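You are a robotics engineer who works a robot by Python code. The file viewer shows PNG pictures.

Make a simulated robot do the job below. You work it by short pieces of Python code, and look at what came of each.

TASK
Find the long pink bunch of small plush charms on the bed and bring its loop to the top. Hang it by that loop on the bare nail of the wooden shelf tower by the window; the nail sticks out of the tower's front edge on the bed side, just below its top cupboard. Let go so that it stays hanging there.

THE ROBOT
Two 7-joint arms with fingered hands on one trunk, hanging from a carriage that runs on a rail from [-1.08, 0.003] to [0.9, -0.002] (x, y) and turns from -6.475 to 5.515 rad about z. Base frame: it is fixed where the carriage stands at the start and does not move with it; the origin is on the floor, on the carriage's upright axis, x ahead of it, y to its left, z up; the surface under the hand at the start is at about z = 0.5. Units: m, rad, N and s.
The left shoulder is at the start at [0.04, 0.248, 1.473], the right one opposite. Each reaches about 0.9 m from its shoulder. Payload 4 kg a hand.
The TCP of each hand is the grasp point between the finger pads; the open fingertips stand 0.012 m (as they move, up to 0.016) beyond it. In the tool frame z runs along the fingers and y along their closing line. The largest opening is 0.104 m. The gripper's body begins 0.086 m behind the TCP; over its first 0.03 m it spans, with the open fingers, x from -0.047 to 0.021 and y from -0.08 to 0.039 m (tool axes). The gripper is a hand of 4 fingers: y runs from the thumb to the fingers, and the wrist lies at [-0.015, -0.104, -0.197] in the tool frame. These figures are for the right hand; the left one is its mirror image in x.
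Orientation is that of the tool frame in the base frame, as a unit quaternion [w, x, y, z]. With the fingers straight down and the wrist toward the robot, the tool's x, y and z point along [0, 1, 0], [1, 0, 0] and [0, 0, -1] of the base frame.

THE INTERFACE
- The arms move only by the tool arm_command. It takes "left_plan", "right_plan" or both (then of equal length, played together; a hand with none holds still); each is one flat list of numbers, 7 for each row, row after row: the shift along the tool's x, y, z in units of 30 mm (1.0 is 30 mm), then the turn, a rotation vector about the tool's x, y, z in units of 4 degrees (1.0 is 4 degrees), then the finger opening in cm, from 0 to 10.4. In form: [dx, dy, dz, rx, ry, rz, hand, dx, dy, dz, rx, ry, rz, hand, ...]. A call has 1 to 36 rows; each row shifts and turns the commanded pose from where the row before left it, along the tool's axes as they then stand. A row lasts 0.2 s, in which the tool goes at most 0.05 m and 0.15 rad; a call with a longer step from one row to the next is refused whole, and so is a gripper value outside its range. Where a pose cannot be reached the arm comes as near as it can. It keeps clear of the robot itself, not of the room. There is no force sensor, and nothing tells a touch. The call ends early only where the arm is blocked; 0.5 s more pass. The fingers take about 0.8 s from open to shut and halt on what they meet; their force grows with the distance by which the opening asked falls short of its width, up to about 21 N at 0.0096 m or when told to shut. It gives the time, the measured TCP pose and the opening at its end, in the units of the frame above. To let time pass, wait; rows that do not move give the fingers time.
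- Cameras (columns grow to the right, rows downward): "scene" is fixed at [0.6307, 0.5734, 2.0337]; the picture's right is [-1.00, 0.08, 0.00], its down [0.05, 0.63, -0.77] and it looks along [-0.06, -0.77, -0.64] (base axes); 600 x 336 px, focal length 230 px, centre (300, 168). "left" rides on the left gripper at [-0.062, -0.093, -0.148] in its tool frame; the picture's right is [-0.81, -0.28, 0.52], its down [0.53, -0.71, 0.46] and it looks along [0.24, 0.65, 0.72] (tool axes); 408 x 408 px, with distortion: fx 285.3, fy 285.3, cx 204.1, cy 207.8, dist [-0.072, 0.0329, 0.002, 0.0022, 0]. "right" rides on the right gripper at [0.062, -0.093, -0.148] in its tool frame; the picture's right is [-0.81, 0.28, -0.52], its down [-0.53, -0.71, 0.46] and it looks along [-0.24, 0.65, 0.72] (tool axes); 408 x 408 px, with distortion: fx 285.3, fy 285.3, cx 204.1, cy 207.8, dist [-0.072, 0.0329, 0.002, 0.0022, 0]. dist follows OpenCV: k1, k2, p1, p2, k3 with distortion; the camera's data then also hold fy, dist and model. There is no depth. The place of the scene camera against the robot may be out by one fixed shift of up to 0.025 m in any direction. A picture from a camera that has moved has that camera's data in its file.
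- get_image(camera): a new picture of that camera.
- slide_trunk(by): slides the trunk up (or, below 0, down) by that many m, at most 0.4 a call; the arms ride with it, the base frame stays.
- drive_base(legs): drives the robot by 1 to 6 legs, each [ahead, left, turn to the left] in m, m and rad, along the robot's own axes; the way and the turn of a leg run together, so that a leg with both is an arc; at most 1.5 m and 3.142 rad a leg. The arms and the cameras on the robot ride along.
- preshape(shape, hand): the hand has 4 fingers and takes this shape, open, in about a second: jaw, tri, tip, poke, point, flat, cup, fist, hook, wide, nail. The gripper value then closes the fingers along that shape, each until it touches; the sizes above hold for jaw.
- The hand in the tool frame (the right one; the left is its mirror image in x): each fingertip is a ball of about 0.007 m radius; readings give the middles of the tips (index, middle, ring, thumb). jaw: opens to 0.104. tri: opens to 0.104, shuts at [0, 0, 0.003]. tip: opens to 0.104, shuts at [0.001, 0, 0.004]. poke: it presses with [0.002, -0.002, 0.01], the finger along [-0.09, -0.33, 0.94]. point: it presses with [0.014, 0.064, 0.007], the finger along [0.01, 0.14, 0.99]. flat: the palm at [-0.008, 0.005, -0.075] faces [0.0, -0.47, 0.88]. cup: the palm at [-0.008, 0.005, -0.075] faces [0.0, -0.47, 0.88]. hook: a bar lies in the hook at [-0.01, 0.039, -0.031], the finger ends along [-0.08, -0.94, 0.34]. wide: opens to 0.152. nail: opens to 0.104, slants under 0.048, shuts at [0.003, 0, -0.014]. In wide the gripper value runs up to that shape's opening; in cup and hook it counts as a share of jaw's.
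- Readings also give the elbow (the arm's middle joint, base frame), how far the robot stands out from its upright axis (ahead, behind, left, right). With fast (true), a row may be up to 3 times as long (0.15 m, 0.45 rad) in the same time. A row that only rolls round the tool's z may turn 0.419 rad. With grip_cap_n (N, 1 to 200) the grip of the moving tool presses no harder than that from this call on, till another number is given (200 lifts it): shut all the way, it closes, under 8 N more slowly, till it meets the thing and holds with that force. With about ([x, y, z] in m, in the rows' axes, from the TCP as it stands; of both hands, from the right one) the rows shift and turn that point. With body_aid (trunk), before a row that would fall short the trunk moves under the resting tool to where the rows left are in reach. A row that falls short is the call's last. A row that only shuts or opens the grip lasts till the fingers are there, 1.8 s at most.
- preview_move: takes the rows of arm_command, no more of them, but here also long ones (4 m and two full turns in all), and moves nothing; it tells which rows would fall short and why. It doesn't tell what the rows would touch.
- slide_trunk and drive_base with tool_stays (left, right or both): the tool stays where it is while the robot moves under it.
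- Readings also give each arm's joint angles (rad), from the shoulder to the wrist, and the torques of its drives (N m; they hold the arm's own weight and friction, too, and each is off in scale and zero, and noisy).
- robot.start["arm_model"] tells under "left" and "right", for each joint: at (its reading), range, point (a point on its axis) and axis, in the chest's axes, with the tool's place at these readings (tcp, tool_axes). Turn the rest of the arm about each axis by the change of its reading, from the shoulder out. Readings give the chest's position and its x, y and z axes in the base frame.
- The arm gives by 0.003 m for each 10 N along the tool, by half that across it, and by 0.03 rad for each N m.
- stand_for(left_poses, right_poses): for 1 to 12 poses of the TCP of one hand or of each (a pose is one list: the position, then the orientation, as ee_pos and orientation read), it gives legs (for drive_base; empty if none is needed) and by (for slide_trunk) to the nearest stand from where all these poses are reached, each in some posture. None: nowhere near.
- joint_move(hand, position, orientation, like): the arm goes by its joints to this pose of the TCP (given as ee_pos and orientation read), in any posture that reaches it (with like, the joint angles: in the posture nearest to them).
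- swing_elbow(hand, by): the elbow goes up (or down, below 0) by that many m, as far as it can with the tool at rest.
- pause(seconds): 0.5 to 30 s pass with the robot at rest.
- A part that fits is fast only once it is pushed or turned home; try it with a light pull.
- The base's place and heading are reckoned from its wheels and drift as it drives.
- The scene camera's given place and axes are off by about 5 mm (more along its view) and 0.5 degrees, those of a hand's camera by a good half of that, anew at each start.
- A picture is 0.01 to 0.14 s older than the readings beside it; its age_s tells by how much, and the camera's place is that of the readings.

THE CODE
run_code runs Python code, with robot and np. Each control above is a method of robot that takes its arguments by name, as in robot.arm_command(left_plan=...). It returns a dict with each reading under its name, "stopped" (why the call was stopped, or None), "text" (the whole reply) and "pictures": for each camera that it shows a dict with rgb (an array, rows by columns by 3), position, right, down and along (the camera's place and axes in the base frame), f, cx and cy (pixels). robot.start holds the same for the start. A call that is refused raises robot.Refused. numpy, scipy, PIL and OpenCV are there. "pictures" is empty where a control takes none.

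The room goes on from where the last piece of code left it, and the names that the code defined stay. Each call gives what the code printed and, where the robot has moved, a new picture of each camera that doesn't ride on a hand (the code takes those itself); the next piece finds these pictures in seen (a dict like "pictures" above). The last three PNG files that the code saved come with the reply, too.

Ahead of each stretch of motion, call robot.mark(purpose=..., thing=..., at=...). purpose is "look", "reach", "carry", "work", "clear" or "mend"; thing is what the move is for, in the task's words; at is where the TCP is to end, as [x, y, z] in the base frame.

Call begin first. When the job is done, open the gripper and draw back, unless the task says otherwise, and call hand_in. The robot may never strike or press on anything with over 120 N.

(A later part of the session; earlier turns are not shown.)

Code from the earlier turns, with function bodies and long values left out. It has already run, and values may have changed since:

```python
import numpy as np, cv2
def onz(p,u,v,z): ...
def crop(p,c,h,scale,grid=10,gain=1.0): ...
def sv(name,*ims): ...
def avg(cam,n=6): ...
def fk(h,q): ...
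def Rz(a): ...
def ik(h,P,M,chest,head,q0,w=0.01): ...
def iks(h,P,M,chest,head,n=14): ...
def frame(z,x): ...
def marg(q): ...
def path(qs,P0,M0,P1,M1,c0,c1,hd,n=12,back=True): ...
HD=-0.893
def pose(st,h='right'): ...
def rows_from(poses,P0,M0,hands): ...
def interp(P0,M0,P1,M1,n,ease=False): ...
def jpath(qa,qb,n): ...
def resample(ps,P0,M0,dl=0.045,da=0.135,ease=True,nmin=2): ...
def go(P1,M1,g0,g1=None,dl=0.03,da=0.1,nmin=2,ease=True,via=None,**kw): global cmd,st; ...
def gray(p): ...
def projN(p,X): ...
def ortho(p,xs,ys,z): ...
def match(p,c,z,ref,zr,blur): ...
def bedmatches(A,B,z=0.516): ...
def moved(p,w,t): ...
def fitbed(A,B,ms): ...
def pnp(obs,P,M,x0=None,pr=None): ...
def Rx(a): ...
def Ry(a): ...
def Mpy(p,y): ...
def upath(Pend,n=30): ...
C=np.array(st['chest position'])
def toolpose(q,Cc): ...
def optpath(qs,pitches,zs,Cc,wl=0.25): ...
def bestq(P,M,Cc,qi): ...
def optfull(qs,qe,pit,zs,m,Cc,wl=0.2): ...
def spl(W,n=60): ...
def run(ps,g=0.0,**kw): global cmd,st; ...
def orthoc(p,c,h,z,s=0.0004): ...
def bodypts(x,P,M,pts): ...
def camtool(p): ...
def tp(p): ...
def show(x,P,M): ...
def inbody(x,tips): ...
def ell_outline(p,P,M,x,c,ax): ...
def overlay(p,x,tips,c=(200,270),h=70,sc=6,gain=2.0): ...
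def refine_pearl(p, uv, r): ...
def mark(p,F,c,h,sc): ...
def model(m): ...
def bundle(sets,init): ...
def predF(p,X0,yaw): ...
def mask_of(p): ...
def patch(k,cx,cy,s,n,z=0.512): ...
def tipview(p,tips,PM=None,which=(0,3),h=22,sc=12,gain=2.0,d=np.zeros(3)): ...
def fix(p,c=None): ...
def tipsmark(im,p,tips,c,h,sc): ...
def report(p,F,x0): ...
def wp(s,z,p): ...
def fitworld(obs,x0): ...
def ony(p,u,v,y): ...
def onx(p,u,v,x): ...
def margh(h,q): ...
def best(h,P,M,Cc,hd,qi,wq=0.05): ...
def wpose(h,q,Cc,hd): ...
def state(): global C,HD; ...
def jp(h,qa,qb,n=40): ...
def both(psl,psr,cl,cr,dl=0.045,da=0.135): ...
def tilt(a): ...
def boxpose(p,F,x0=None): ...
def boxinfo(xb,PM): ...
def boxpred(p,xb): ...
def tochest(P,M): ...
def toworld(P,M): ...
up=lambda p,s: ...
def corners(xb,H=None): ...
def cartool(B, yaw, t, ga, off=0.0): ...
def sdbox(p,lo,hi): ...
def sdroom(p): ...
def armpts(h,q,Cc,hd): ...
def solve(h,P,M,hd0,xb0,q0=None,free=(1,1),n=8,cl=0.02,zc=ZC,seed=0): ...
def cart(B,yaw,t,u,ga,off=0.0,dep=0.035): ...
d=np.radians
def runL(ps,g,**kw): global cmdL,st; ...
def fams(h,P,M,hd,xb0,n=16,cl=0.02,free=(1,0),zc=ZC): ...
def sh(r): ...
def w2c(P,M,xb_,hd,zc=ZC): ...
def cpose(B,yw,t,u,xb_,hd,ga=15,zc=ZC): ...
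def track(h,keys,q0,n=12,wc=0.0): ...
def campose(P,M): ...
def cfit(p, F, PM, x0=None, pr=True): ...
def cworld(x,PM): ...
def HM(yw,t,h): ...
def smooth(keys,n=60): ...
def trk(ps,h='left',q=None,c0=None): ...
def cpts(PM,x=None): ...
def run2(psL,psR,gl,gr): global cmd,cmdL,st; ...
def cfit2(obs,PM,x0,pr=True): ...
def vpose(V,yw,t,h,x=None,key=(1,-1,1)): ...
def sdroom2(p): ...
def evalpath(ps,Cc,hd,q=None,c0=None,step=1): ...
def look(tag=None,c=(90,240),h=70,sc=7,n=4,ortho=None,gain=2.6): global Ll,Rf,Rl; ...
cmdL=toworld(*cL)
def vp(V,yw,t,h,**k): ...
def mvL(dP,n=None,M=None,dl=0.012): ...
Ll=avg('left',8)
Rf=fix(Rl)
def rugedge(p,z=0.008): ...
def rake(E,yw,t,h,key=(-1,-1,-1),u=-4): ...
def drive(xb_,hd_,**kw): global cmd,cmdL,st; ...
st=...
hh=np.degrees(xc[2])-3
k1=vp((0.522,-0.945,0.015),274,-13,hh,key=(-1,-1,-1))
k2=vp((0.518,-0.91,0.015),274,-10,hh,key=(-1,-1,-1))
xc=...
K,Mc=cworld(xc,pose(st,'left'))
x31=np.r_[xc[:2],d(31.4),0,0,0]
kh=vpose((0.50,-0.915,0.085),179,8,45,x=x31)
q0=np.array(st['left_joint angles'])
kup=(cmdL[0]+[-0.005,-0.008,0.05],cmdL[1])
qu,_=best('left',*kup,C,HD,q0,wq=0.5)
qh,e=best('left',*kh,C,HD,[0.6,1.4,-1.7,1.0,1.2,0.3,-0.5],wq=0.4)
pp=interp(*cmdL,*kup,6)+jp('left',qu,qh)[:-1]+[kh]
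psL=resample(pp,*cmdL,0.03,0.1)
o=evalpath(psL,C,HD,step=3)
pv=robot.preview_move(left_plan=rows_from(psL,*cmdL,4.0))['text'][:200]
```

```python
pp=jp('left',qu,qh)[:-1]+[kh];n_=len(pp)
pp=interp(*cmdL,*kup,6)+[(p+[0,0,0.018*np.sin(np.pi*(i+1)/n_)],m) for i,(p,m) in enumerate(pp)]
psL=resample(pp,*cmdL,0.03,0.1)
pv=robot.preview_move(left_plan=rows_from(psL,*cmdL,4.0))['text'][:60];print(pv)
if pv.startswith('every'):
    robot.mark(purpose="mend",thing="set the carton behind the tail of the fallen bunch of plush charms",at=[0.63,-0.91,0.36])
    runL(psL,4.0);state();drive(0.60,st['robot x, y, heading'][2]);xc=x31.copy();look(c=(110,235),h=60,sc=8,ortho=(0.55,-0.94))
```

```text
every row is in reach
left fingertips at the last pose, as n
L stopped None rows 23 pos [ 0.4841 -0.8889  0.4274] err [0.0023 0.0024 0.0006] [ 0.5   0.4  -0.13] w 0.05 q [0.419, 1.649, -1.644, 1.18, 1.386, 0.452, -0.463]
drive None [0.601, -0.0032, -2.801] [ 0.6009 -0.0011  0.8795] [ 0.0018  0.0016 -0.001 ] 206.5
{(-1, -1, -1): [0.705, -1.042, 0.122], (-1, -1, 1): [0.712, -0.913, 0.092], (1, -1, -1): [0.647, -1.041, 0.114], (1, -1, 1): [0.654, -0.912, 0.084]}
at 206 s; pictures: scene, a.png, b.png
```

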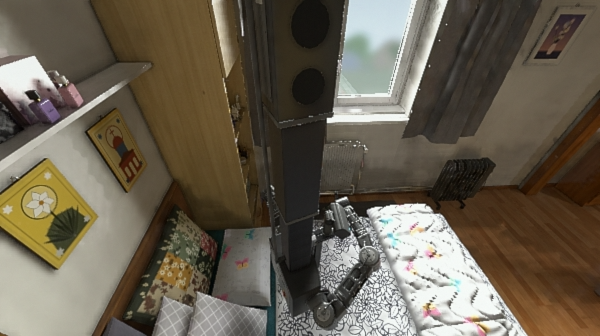

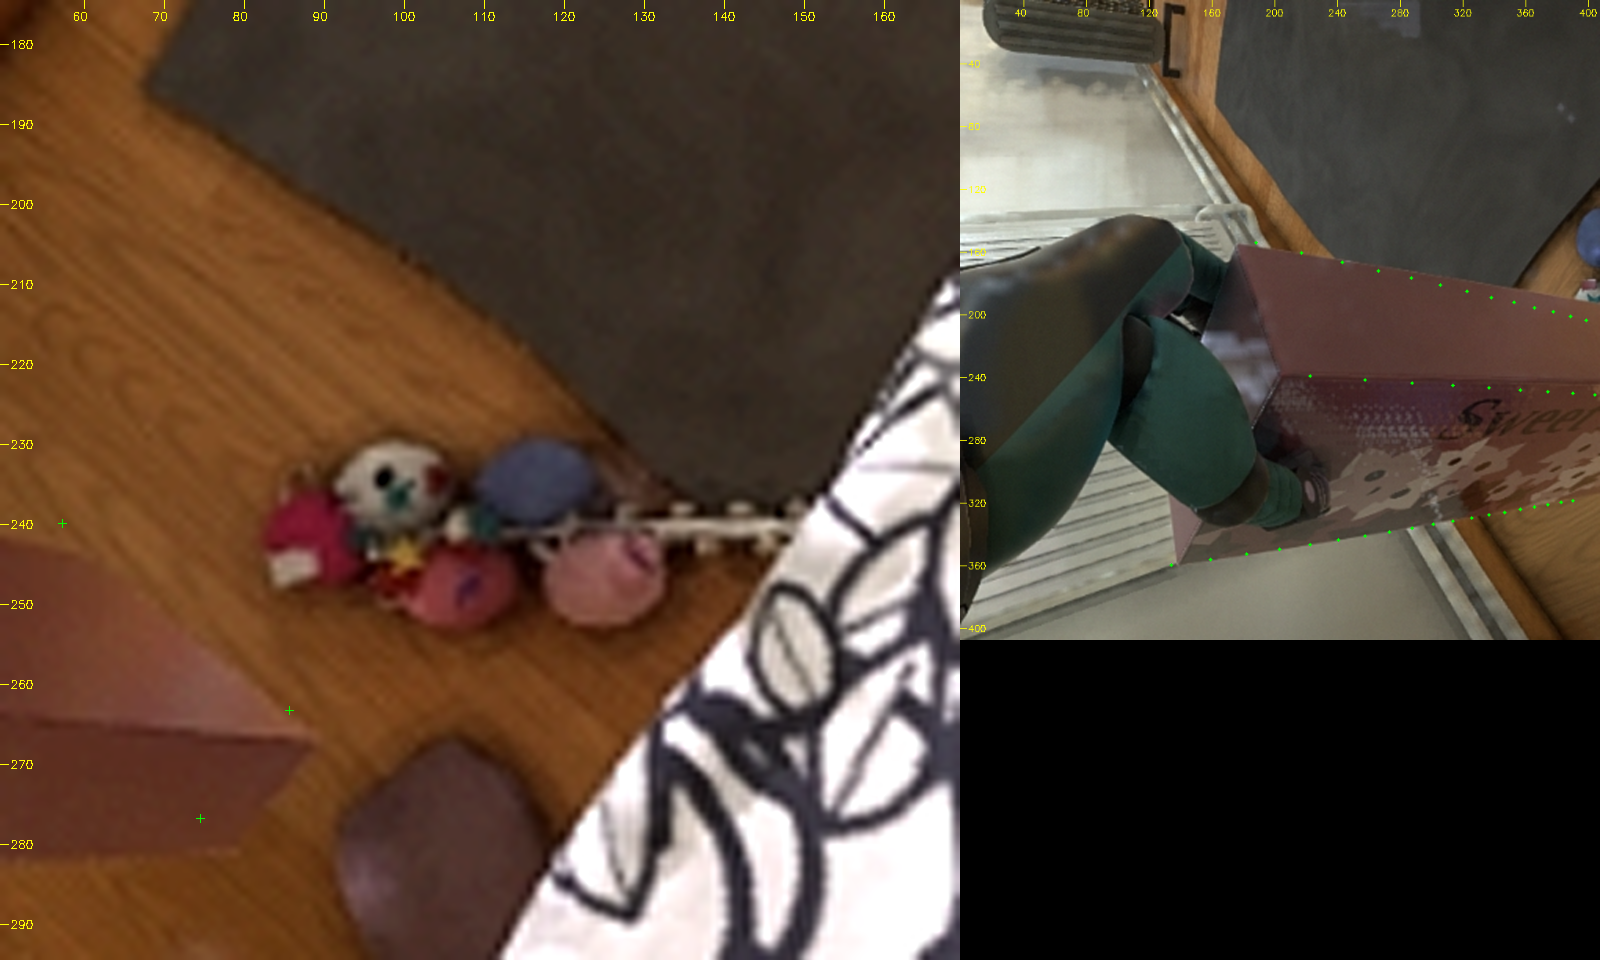

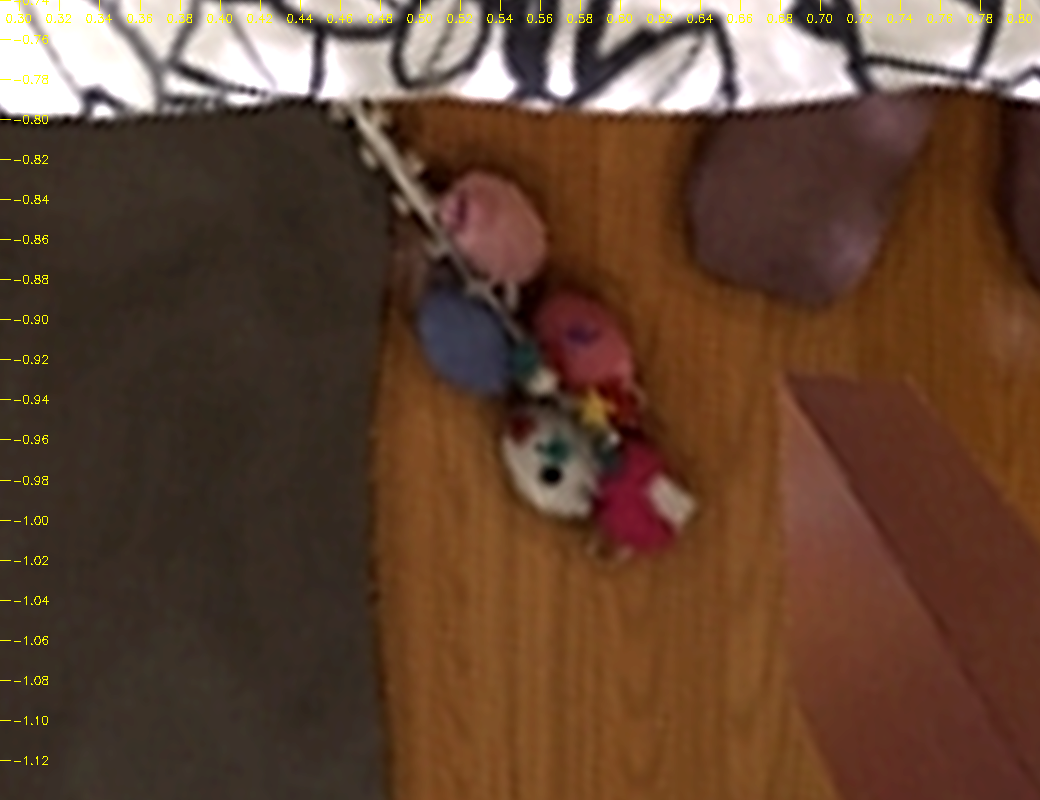

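```python
xc=cfit2([(Ll,{(1,1,1):(175.5,155),(-1,1,1):(204.5,239),(-1,1,-1):(139,359)},0.6),(Rf,{(1,-1,1):(89,266.7),(-1,-1,1):(78.5,280.7),(1,-1,-1):(61,245)},1)],pose(st,'left'),xc)
K,Mc=cworld(xc,pose(st,'left'));print({k:v.round(3).tolist() for k,v in K.items() if k[1]==-1})
bias=pose(st,'left')[0]-cmdL[0];ga_=np.degrees(xc[2])
k1=vp((0.654,-0.912,0.04),178,7,ga_+8);k2=vp((0.652,-0.912,0.006),177,6,ga_+6)
k3=vp((0.59,-0.90,0.006),176,5,ga_+5)
psL=resample(smooth([cmdL,k1,k2]),*cmdL,0.02,0.05)
_=evalpath(psL+[k3],C,HD,step=1)
print({k:v.round(3).tolist() for k,v in cworld(xc,k2)[0].items() if k[1]==-1})
```

```text
depth 0.0338 off -0.0109 ga 35.3 rx 0.7 rz -1.0 y -0.0019 res [ 0.2  0.7  0.2 -0.4 -0.8  0.2  0.4  0.6 -0.1  0.4  0.4 -0.6]
{(-1, -1, -1): [0.71, -1.022, 0.115], (-1, -1, 1): [0.713, -0.89, 0.093], (1, -1, -1): [0.652, -1.022, 0.107], (1, -1, 1): [0.655, -0.89, 0.085]}
 q [ 0.42  1.62 -1.64  1.14  1.37  0.45 -0.45] e0.00 arm cl 0.086(pt9) carton cl 0.191 W [ 0.72 -0.77  0.59] E [ 0.75 -0.56  0.87]
 q [ 0.41  1.57 -1.64  1.06  1.3   0.47 -0.36] e0.00 arm cl 0.093(pt9) carton cl 0.195 W [ 0.72 -0.78  0.58] E [ 0.75 -0.56  0.85]
 q [ 0.41  1.49 -1.66  0.93  1.21  0.5  -0.24] e0.00 arm cl 0.103(pt9) carton cl 0.199 W [ 0.72 -0.79  0.56] E [ 0.74 -0.56  0.83]
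 q [ 0.4   1.41 -1.69  0.78  1.13  0.55 -0.12] e0.00 arm cl 0.113(pt9) carton cl 0.200 W [ 0.73 -0.8   0.55] E [ 0.73 -0.56  0.8 ]
 q [ 0.4   1.29 -1.73  0.58  1.06  0.62  0.03] e0.00 arm cl 0.103(pt4) carton cl 0.202 W [ 0.73 -0.81  0.53] E [ 0.71 -0.55  0.77]
 q [ 0.36  1.16 -1.78  0.35  1.02  0.7   0.17] e0.01 arm cl 0.085(pt4) carton cl 0.204 W [ 0.73 -0.82  0.52] E [ 0.7  -0.53  0.73]
 q [ 0.33  1.08 -1.8   0.2   1.    0.74  0.26] e0.29 arm cl 0.072(pt4) carton cl 0.205 W [ 0.73 -0.82  0.52] E [ 0.69 -0.52  0.71]
 q [ 0.49  1.13 -1.82  0.36  0.94  0.65  0.22] e0.00 arm cl 0.083(pt4) carton cl 0.232 W [ 0.68 -0.82  0.52] E [ 0.67 -0.54  0.73]
{(-1, -1, -1): [0.702, -1.048, 0.028], (-1, -1, 1): [0.708, -0.916, 0.014], (1, -1, -1): [0.644, -1.046, 0.021], (1, -1, 1): [0.65, -0.914, 0.007]}
at 206 s; pictures: none, as the robot has not moved
```

```python
k1=vp((0.654,-0.910,0.04),178,7,ga_+9);k2=vp((0.651,-0.910,0.006),177,6,ga_+8)
k3=vp((0.585,-0.898,0.006),176,4,ga_+6.5)
psL=resample(smooth([cmdL,k1,k2]),*cmdL,0.02,0.05)+resample(interp(*k2,*k3,10),*k2,0.012,0.05)
pv=robot.preview_move(left_plan=rows_from(psL,*cmdL,4.0))['text'][:160];print(pv)
if pv.startswith('every'):
    robot.mark(purpose="mend",thing="slide the fallen bunch of plush charms along the floor toward the foot of the bed",at=[float(v) for v in k3[0]])
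    runL(psL,4.0);state();look(c=(115,230),h=60,sc=8,ortho=(0.55,-0.94));print(rugedge(Rf))
```

```text
every row is in reach
left fingertips at the last pose, as now bent (base frame): [[0.554, -0.908, 0.338], [0.552, -0.92, 0.35], [0.55, -0.929, 0.363], [0.622, 
L stopped None rows 14 pos [ 0.5907 -0.9143  0.347 ] err [ 0.0043  0.0024 -0.0012] [ 0.38 -0.31  0.27] w 0.0506 q [0.45, 1.243, -1.703, 0.595, 1.031, 0.574, 0.01]
{(-1, -1, -1): [0.64, -1.03, 0.025], (-1, -1, 1): [0.647, -0.898, 0.011], (1, -1, -1): [0.582, -1.027, 0.02], (1, -1, 1): [0.589, -0.895, 0.006]}
[0.43, 0.509, 0.508, 0.438, 0.429, 0.42, 0.476, 0.479, 0.484, 0.486, 0.487]
at 210 s; pictures: scene, a.png, b.png
```

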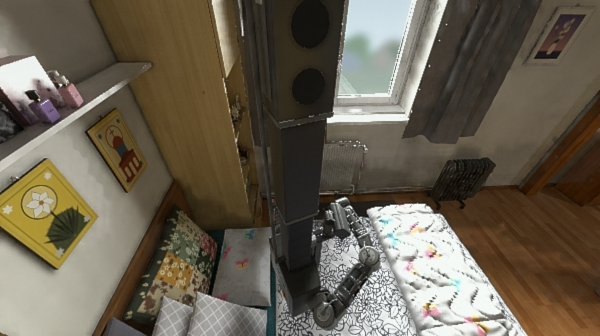

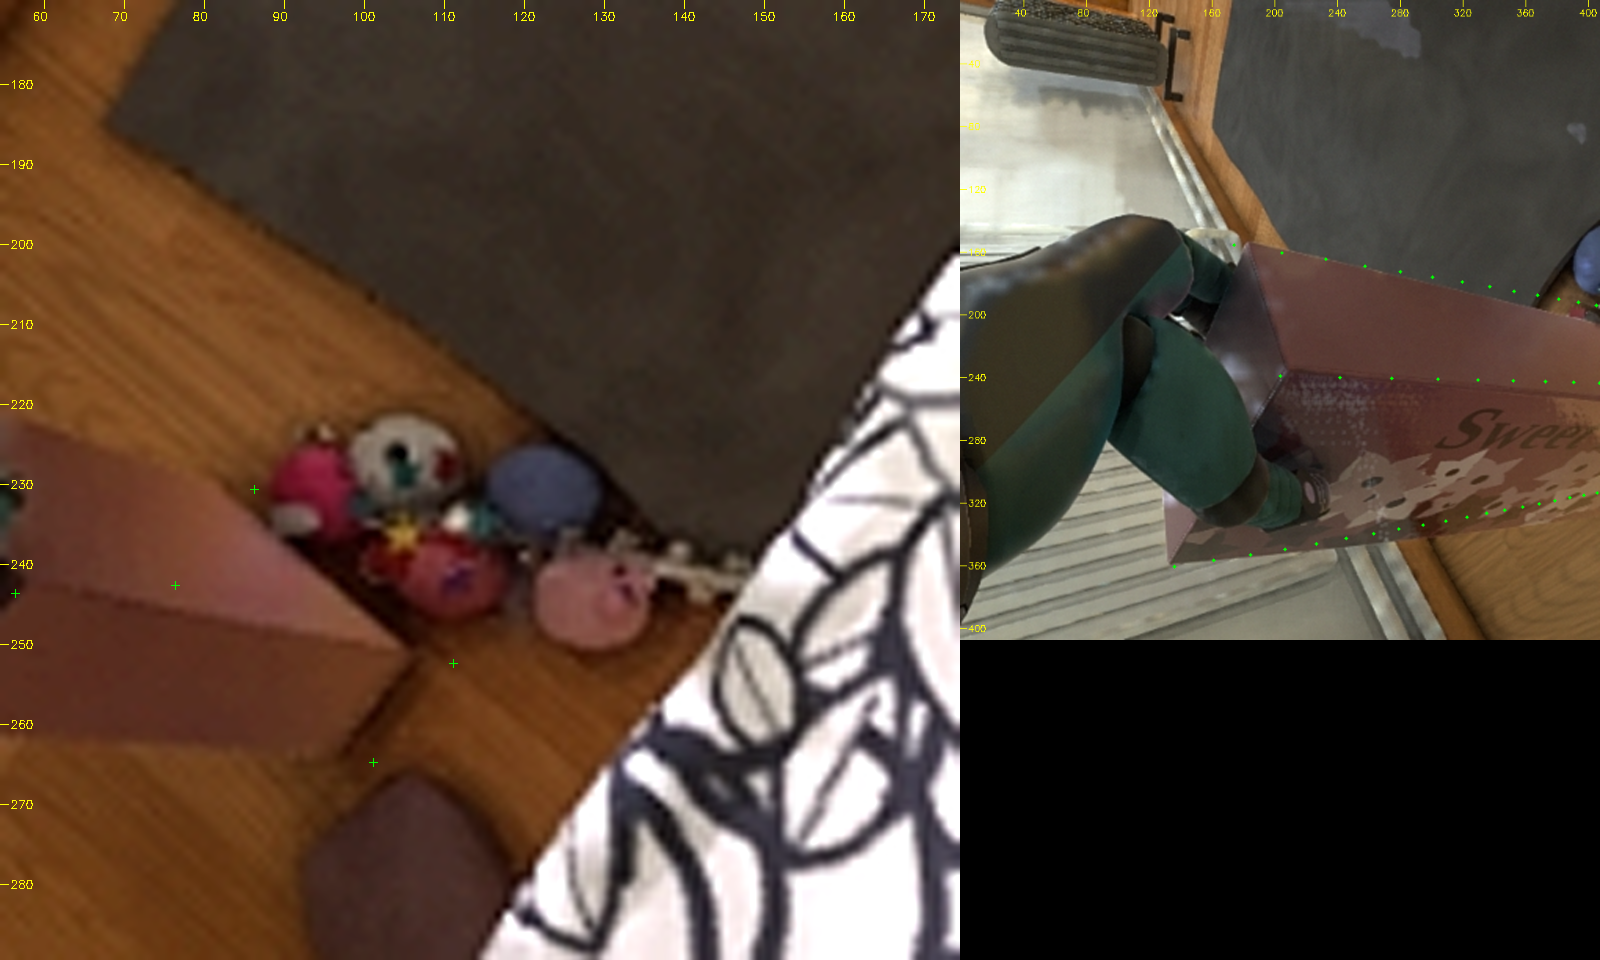

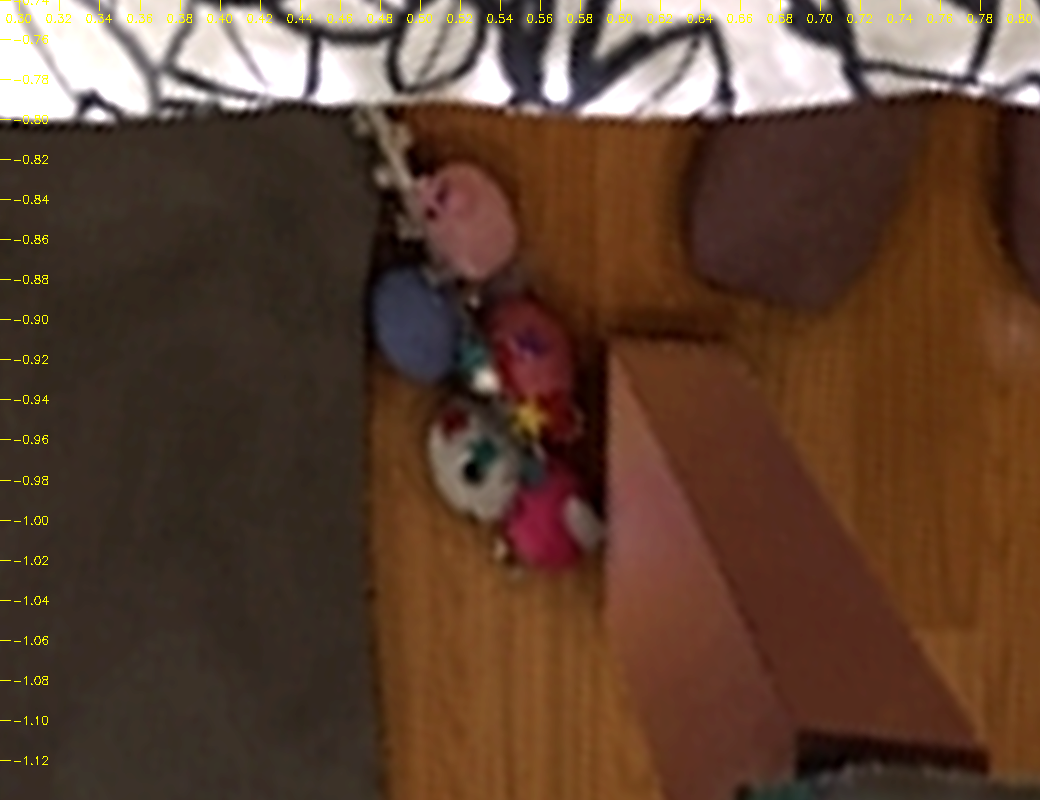

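```python
xc=cfit2([(Ll,{(1,1,1):(182,154),(-1,1,1):(209,235.5),(-1,1,-1):(134,358.5)},0.6),(Rf,{(1,-1,1):(106.3,251),(-1,-1,1):(96,264),(1,-1,-1):(81,230)},1)],pose(st,'left'),xc)
K,Mc=cworld(xc,pose(st,'left'));print({k:v.round(3).tolist() for k,v in K.items() if k[1]==-1})
bias=pose(st,'left')[0]-cmdL[0];ga_=np.degrees(xc[2])
def ep(Pt,s,yw,t,u,z=0.006):
    # pose that puts the point s along the front bottom edge (from the inner corner) over Pt, lowest corner at height z
    M=HM(yw,t,ga_+u);K,_=cworld(xc,(np.zeros(3),M));a,b=K[(1,-1,1)],K[(1,-1,-1)];e=a+(b-a)*s/0.133
    lo=min(v[2] for v in K.values());return np.array([Pt[0]-e[0],Pt[1]-e[1],z-lo])-bias,M
k1=ep((0.598,-1.005),0.095,152,12,6);k2=ep((0.555,-0.96),0.095,152,9,5);k3=ep((0.505,-0.915),0.095,155,6,4,0.013)
psL=resample(smooth([cmdL,k1,k2]),*cmdL,0.014,0.07)
_=evalpath(psL+[k3],C,HD,step=2)
print({k:v.round(3).tolist() for k,v in cworld(xc,k1)[0].items() if k[1]==-1})
print(robot.preview_move(left_plan=rows_from(psL,*cmdL,4.0))['text'][:200])
```

```text
depth 0.0321 off -0.0125 ga 32.7 rx 2.6 rz -1.2 y -0.0029 res [ 0.3  0.7  0.3 -0.3 -1.1  0.1  0.4  0.7  0.5 -0.   0.3  0. ]
{(-1, -1, -1): [0.649, -1.047, 0.031], (-1, -1, 1): [0.656, -0.916, 0.011], (1, -1, -1): [0.591, -1.045, 0.024], (1, -1, 1): [0.598, -0.913, 0.004]}
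 q [ 0.46  1.22 -1.72  0.54  1.    0.61  0.04] e0.00 arm cl 0.085(pt4) carton cl 0.221 W [ 0.69 -0.81  0.51] E [ 0.69 -0.55  0.75]
 q [ 0.46  1.14 -1.8   0.38  0.89  0.72  0.14] e0.01 arm cl 0.083(pt4) carton cl 0.218 W [ 0.69 -0.82  0.52] E [ 0.68 -0.54  0.73]
 q [ 0.45  1.06 -1.86  0.19  0.81  0.85  0.21] e0.53 arm cl 0.080(pt4) carton cl 0.215 W [ 0.69 -0.82  0.52] E [ 0.67 -0.53  0.71]
 q [ 0.47  1.07 -1.89  0.18  0.73  0.91  0.17] e1.30 arm cl 0.087(pt4) carton cl 0.212 W [ 0.69 -0.83  0.53] E [ 0.67 -0.53  0.71]
 q [ 0.49  1.06 -1.89  0.19  0.69  0.94  0.18] e0.87 arm cl 0.087(pt4) carton cl 0.199 W [ 0.68 -0.83  0.53] E [ 0.67 -0.53  0.71]
 q [ 0.55  1.13 -1.89  0.35  0.68  0.89  0.14] e0.00 arm cl 0.093(pt4) carton cl 0.184 W [ 0.67 -0.83  0.53] E [ 0.67 -0.54  0.73]
 q [ 0.7   1.33 -1.84  0.83  0.65  0.63  0.06] e0.00 arm cl 0.096(pt9) carton cl 0.149 W [ 0.63 -0.79  0.53] E [ 0.69 -0.56  0.79]
{(-1, -1, -1): [0.626, -1.066, 0.036], (-1, -1, 1): [0.689, -0.949, 0.022], (1, -1, -1): [0.576, -1.041, 0.022], (1, -1, 1): [0.638, -0.924, 0.007]}
left hand would fall short: row 5, 7 (row 5: the arm is stretched; short by 0.001 m and 0.052 rad; another posture of the arm reaches the last pose; with body_aid the robot looks for a place from whic
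at 210 s; pictures: scene
```

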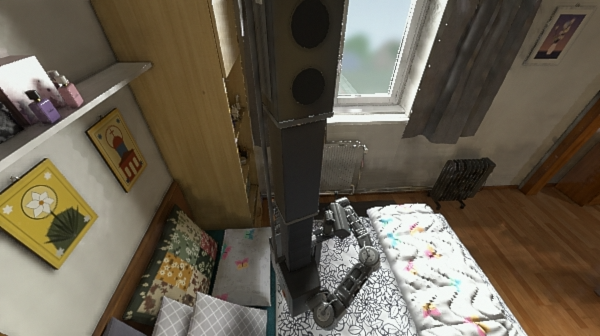

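```python
k1=ep((0.585,-0.992),0.092,162,10,7.5,0.005);k2=ep((0.555,-0.958),0.095,152,9,6,0.005)
psL=resample(smooth([cmdL,k1,k2]),*cmdL,0.012,0.06)
_=evalpath(psL,C,HD,step=3)
pv=robot.preview_move(left_plan=rows_from(psL,*cmdL,4.0))['text'][:160];print(pv)
if pv.startswith('every'):
    runL(psL,4.0);state();look(c=(125,230),h=60,sc=8,ortho=(0.55,-0.94))
```

```text
q [ 0.46  1.22 -1.72  0.56  1.    0.59  0.03] e0.00 arm cl 0.086(pt4) carton cl 0.221 W [ 0.69 -0.8   0.51] E [ 0.69 -0.55  0.75]
 q [ 0.52  1.2  -1.8   0.5   0.85  0.66  0.09] e0.00 arm cl 0.090(pt4) carton cl 0.211 W [ 0.68 -0.81  0.52] E [ 0.68 -0.55  0.75]
 q [ 0.56  1.19 -1.85  0.49  0.74  0.75  0.09] e0.00 arm cl 0.095(pt4) carton cl 0.193 W [ 0.67 -0.82  0.52] E [ 0.68 -0.55  0.75]
 q [ 0.57  1.22 -1.86  0.55  0.7   0.81  0.04] e0.00 arm cl 0.097(pt4) carton cl 0.173 W [ 0.68 -0.81  0.52] E [ 0.68 -0.55  0.76]
every row is in reach
left fingertips at the last pose, as now bent (base frame): [[0.529, -0.854, 0.334], [0.521, -0.865, 0.346], [0.513, -0.873, 0.358], [0.58
L stopped None rows 10 pos [ 0.5597 -0.8753  0.3471] err [0.0048 0.0003 0.0001] [-0.31 -0.67  0.22] w 0.051 q [0.559, 1.246, -1.826, 0.588, 0.681, 0.778, 0.023]
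{(-1, -1, -1): [0.593, -1.021, 0.033], (-1, -1, 1): [0.655, -0.903, 0.019], (1, -1, -1): [0.542, -0.995, 0.021], (1, -1, 1): [0.604, -0.878, 0.007]}
at 214 s; pictures: scene, a.png, b.png
```

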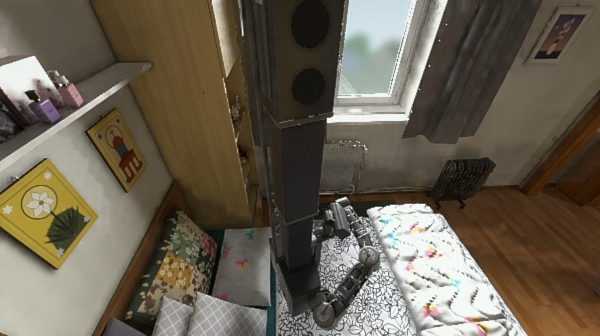

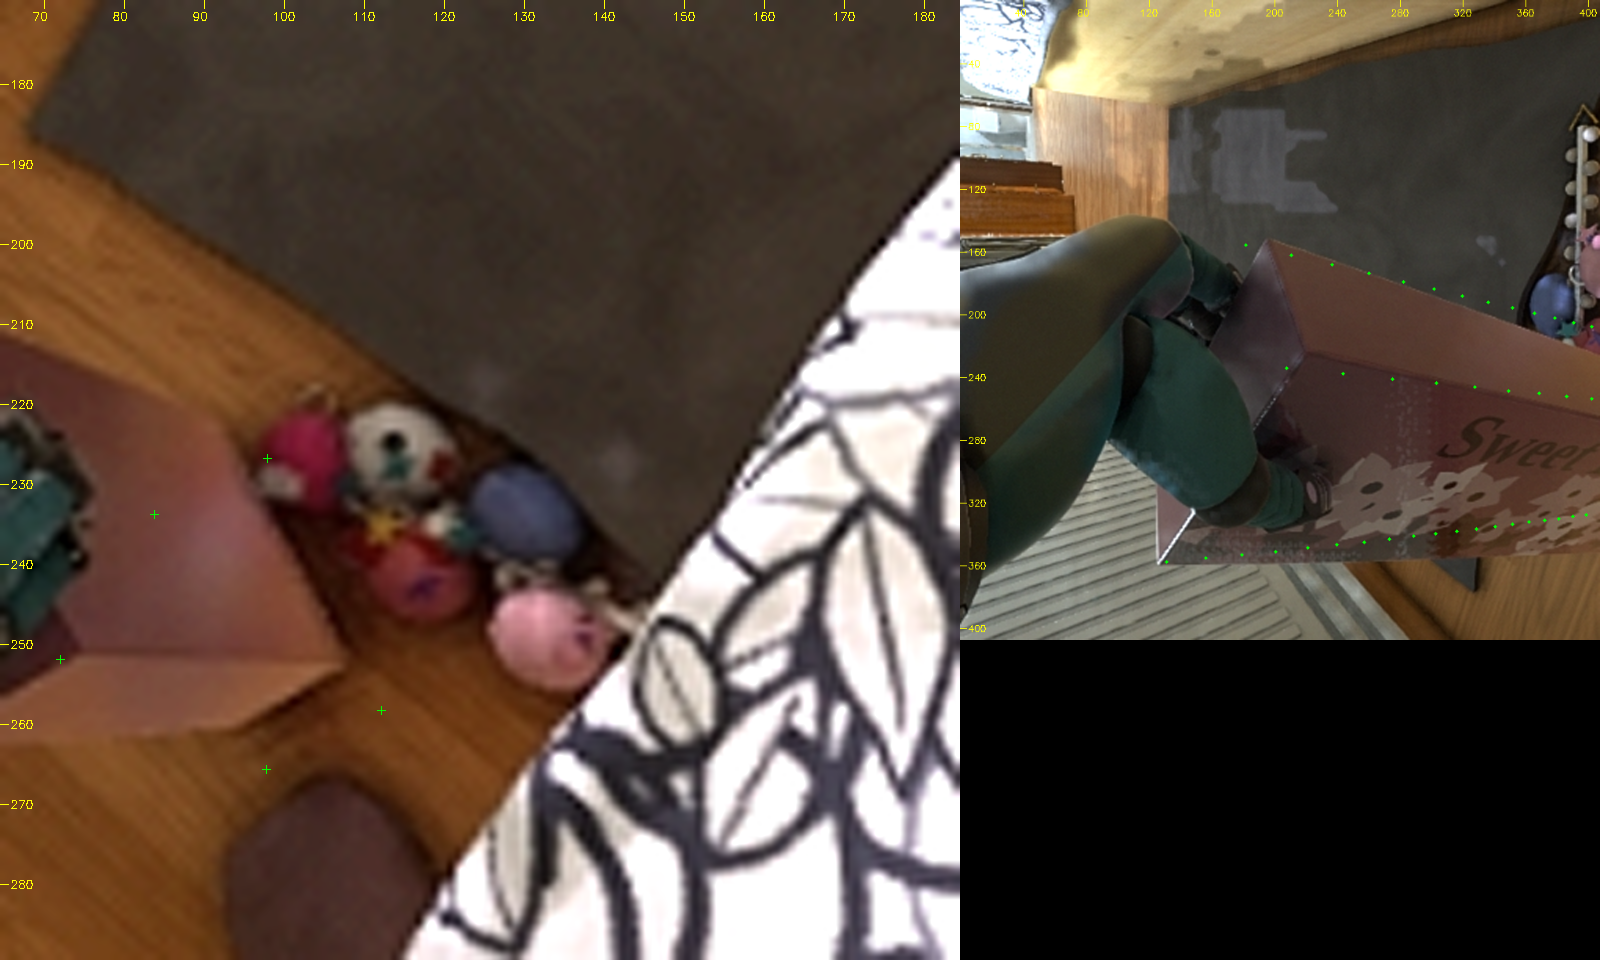

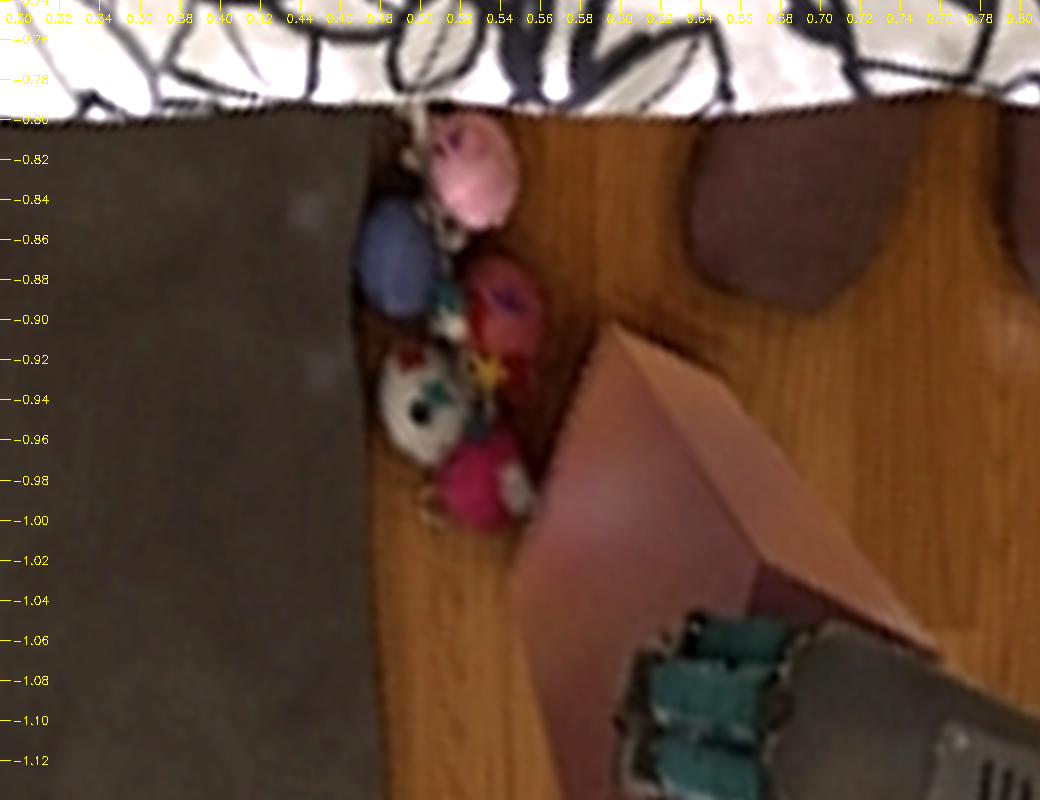

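```python
Ll=avg('left',8);L55=Ll;R55=Rf
sv('a.png',crop(Ll,(204,204),204,3,grid=20,gain=2.0))
sv('b.png',crop(Ll,(368,160),40,12,grid=10,gain=2.6))
for uv in[(135,68),(200,52),(260,41),(330,30),(400,16),(140,66),(200,46),(260,28),(300,17),(48,57),(133,160)]: print(uv,onz(Ll,*uv,0.005))
print(Ll['position'])
```

```text
(135, 68) [-0.6797 -0.5862  0.005 ]
(200, 52) [-0.0844 -0.6032  0.005 ]
(260, 41) [ 0.1726 -0.6163  0.005 ]
(330, 30) [ 0.3466 -0.627   0.005 ]
(400, 16) [ 0.4549 -0.6302  0.005 ]
(140, 66) [-0.6098 -0.5851  0.005 ]
(200, 46) [-0.087 -0.587  0.005]
(260, 28) [ 0.1675 -0.5902  0.005 ]
(300, 17) [ 0.2762 -0.5927  0.005 ]
(48, 57) [-6.9901  0.2958  0.005 ]
(133, 160) [-0.6837 -1.0085  0.005 ]
[ 0.6938 -0.7864  0.4384]
at 214 s; pictures: a.png, b.png
```

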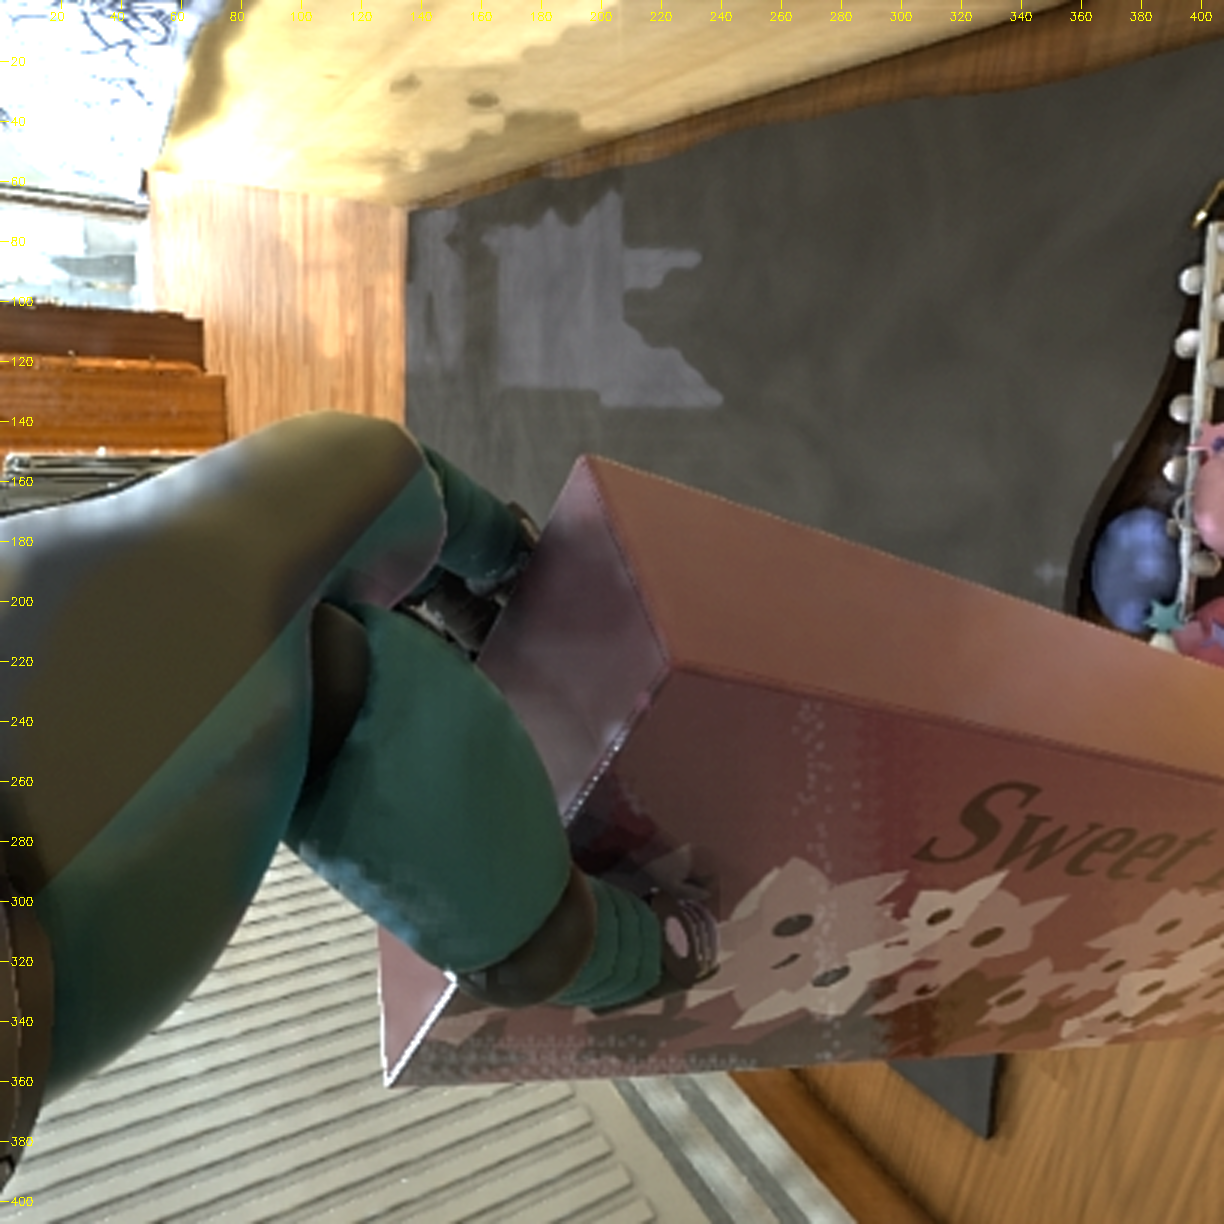

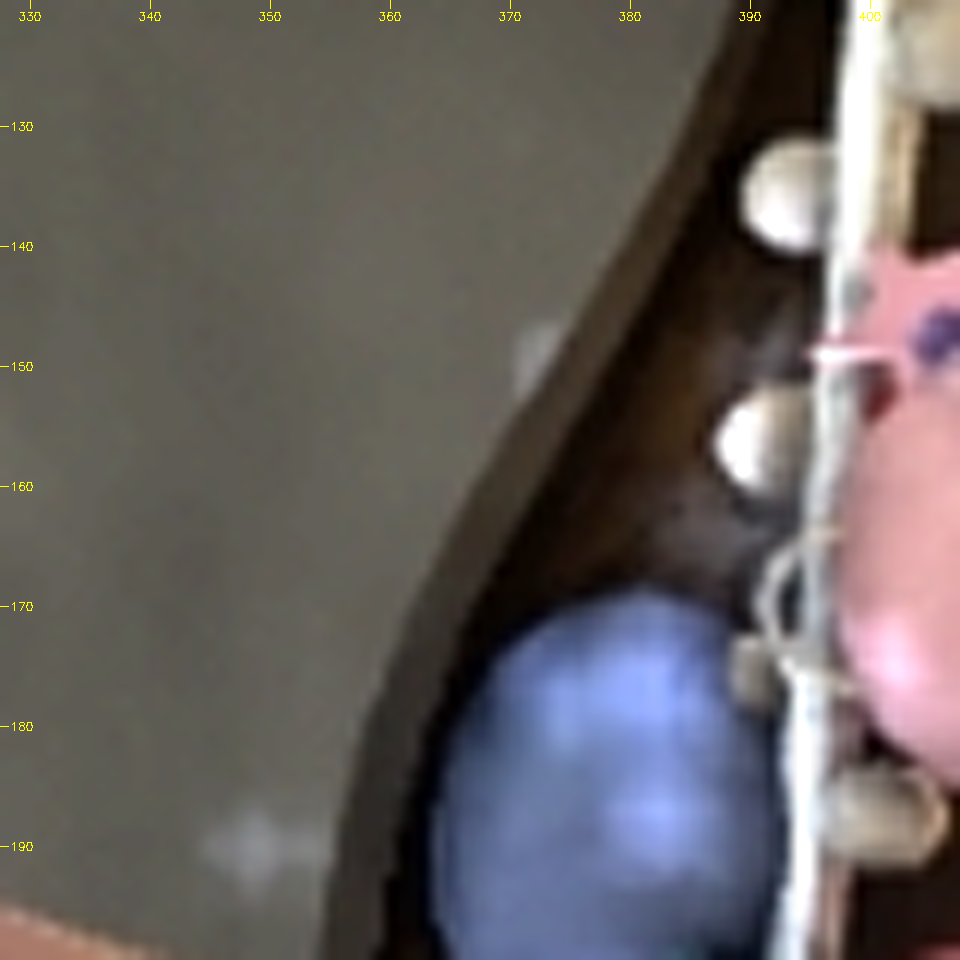

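```python
xc=cfit2([(Ll,{(1,1,1):(195,151.5),(-1,1,1):(222.5,222),(-1,1,-1):(129,361.5)},0.6),(Rf,{(1,-1,1):(107.8,252.5),(-1,-1,1):(93.5,260.5),(1,-1,-1):(92,222.5)},1)],pose(st,'left'),xc)
K,Mc=cworld(xc,pose(st,'left'));print({k:v.round(3).tolist() for k,v in K.items() if k[1]==-1})
print(st['left_fingertips'])
```

```text
depth 0.0293 off -0.0108 ga 28.4 rx 4.5 rz -4.0 y -0.0038 res [ 0.   0.7  0.6 -0.1 -1.1 -0.1  0.3  0.6  0.7  0.5 -0.3  0. ]
{(-1, -1, -1): [0.595, -1.045, 0.043], (-1, -1, 1): [0.651, -0.927, 0.018], (1, -1, -1): [0.542, -1.023, 0.03], (1, -1, 1): [0.599, -0.905, 0.004]}
[[-0.0055, 0.0341, 0.0044], [0.0112, 0.0352, 0.0029], [0.0262, 0.0358, -0.0008], [-0.0002, -0.0351, 0.0038]]
at 214 s; pictures: none, as the robot has not moved
```

```python
def cp_(Pt,yw,t,u,z=0.004,x=None,s=0.0):
    # carton orientation given directly; point s along its front bottom edge over Pt; lowest corner at z
    x=xc if x is None else x
    M=HM(yw,t,u)@Rz(-x[4])@Rx(-x[3])@Ry(x[2]);K,_=cworld(x,(np.zeros(3),M));a,b=K[(1,-1,1)],K[(1,-1,-1)];e=a+(b-a)*s/0.133
    lo=min(v[2] for v in K.values());return np.array([Pt[0]-e[0],Pt[1]-e[1],z-lo])-bias,M
bias=np.array([0.003,0.002,0.0])
xq=xc.copy();xq[3]=d(3.0);xq[4]=d(-3)
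ks=[cmdL,cp_((0.592,-0.905),170,6,7,0.006,xq),cp_((0.578,-0.885),183,2,4,0.006,xq),cp_((0.567,-0.845),188,0,2,0.006,xq),cp_((0.559,-0.808),189,0,1,0.005,xq)]
psL=resample(smooth(ks),*cmdL,0.016,0.07)
for k in psL[::2]:
    K,_=cworld(xq,(k[0]+bias,k[1]));print([K[a][:2].round(3).tolist() for a in[(1,-1,1),(1,-1,-1),(-1,-1,1)]],round(min(v[2] for v in K.values()),3))
_=evalpath(psL,C,HD,step=4)
pv=robot.preview_move(left_plan=rows_from(psL,*cmdL,4.0))['text'][:100];print(pv)
if pv.startswith('every'):
    robot.mark(purpose="mend",thing="set the carton along the fallen bunch of plush charms to roll it onto the rug",at=[float(v) for v in ks[-1][0]])
    runL(psL,4.0);state();xc=xq;look(c=(120,235),h=60,sc=8,ortho=(0.55,-0.94))
```

```text
[[0.587, -0.9], [0.53, -1.018], [0.639, -0.923]] 0.003
[[0.59, -0.91], [0.546, -1.034], [0.645, -0.928]] 0.005
[[0.592, -0.907], [0.565, -1.037], [0.649, -0.918]] 0.006
[[0.587, -0.895], [0.577, -1.027], [0.645, -0.899]] 0.006
[[0.577, -0.883], [0.585, -1.016], [0.635, -0.879]] 0.006
[[0.567, -0.845], [0.586, -0.977], [0.625, -0.837]] 0.006
[[0.561, -0.814], [0.581, -0.946], [0.619, -0.805]] 0.005
 q [ 0.55  1.2  -1.83  0.5   0.68  0.82  0.08] e0.00 arm cl 0.097(pt4) carton cl 0.176 W [ 0.68 -0.82  0.52] E [ 0.68 -0.55  0.75]
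 q [ 0.46  1.07 -1.8   0.19  0.73  0.87  0.38] e1.23 arm cl 0.089(pt4) carton cl 0.221 W [ 0.69 -0.83  0.53] E [ 0.67 -0.53  0.71]
 q [ 0.41  1.1  -1.72  0.25  0.81  0.76  0.51] e0.03 arm cl 0.084(pt4) carton cl 0.222 W [ 0.7  -0.82  0.52] E [ 0.68 -0.53  0.72]
 q [ 0.32  1.41 -1.56  0.94  1.18  0.52  0.05] e0.00 arm cl 0.058(pt9) carton cl 0.165 W [ 0.7  -0.76  0.52] E [ 0.73 -0.56  0.8 ]
left hand would fall short: row 3, 4 (row 3: the arm is stretched; short by 0.011 m and 0.035 rad; a
at 214 s; pictures: scene
```

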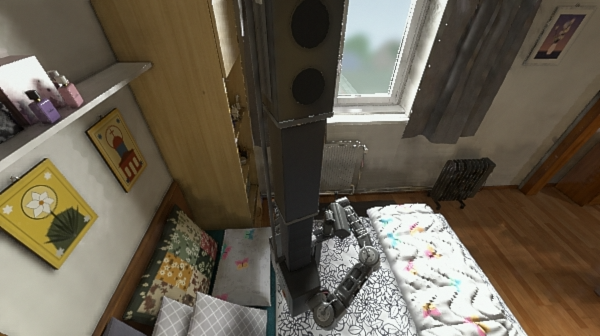

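```python
ks=[cmdL,cp_((0.588,-0.903),170,6,11,0.006,xq),cp_((0.576,-0.885),183,2,8,0.006,xq),cp_((0.566,-0.845),188,0,4,0.006,xq),cp_((0.559,-0.808),189,0,1,0.005,xq)]
psL=resample(smooth(ks),*cmdL,0.016,0.07)
_=evalpath(psL,C,HD,step=3)
pv=robot.preview_move(left_plan=rows_from(psL,*cmdL,4.0))['text'][:100];print(pv)
if pv.startswith('every'):
    robot.mark(purpose="mend",thing="set the carton along the fallen bunch of plush charms to roll it onto the rug",at=[float(v) for v in ks[-1][0]])
    runL(psL,4.0);state();xc=xq;look(c=(120,235),h=60,sc=8,ortho=(0.55,-0.94))
```

```text
q [ 0.55  1.23 -1.82  0.55  0.7   0.8   0.05] e0.00 arm cl 0.097(pt4) carton cl 0.174 W [ 0.68 -0.81  0.52] E [ 0.69 -0.55  0.76]
 q [ 0.48  1.23 -1.77  0.54  0.83  0.76  0.09] e0.00 arm cl 0.095(pt4) carton cl 0.191 W [ 0.7  -0.81  0.52] E [ 0.69 -0.55  0.76]
 q [ 0.44  1.3  -1.71  0.67  0.99  0.65  0.06] e0.00 arm cl 0.094(pt4) carton cl 0.198 W [ 0.7  -0.8   0.52] E [ 0.71 -0.55  0.77]
 q [ 0.4   1.36 -1.66  0.82  1.16  0.56  0.04] e0.00 arm cl 0.080(pt9) carton cl 0.187 W [ 0.7  -0.78  0.52] E [ 0.72 -0.55  0.79]
 q [ 0.39  1.43 -1.65  0.97  1.24  0.52  0.01] e0.00 arm cl 0.053(pt9) carton cl 0.159 W [ 0.7  -0.76  0.52] E [ 0.73 -0.56  0.81]
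every row is in reach
left fingertips at the last pose, as now bent (base frame): [[0.563, -0.852, 0
L stopped None rows 13 pos [ 0.5981 -0.8512  0.3457] err [ 0.0018  0.0029 -0.0003] [ 0.57  0.36 -0.2 ] w 0.0508 q [0.351, 1.429, -1.613, 0.974, 1.22, 0.531, 0.035]
{(-1, -1, -1): [0.634, -0.926, 0.006], (-1, -1, 1): [0.613, -0.795, 0.005], (1, -1, -1): [0.576, -0.935, 0.006], (1, -1, 1): [0.556, -0.804, 0.005]}
at 217 s; pictures: scene, a.png, b.png
```

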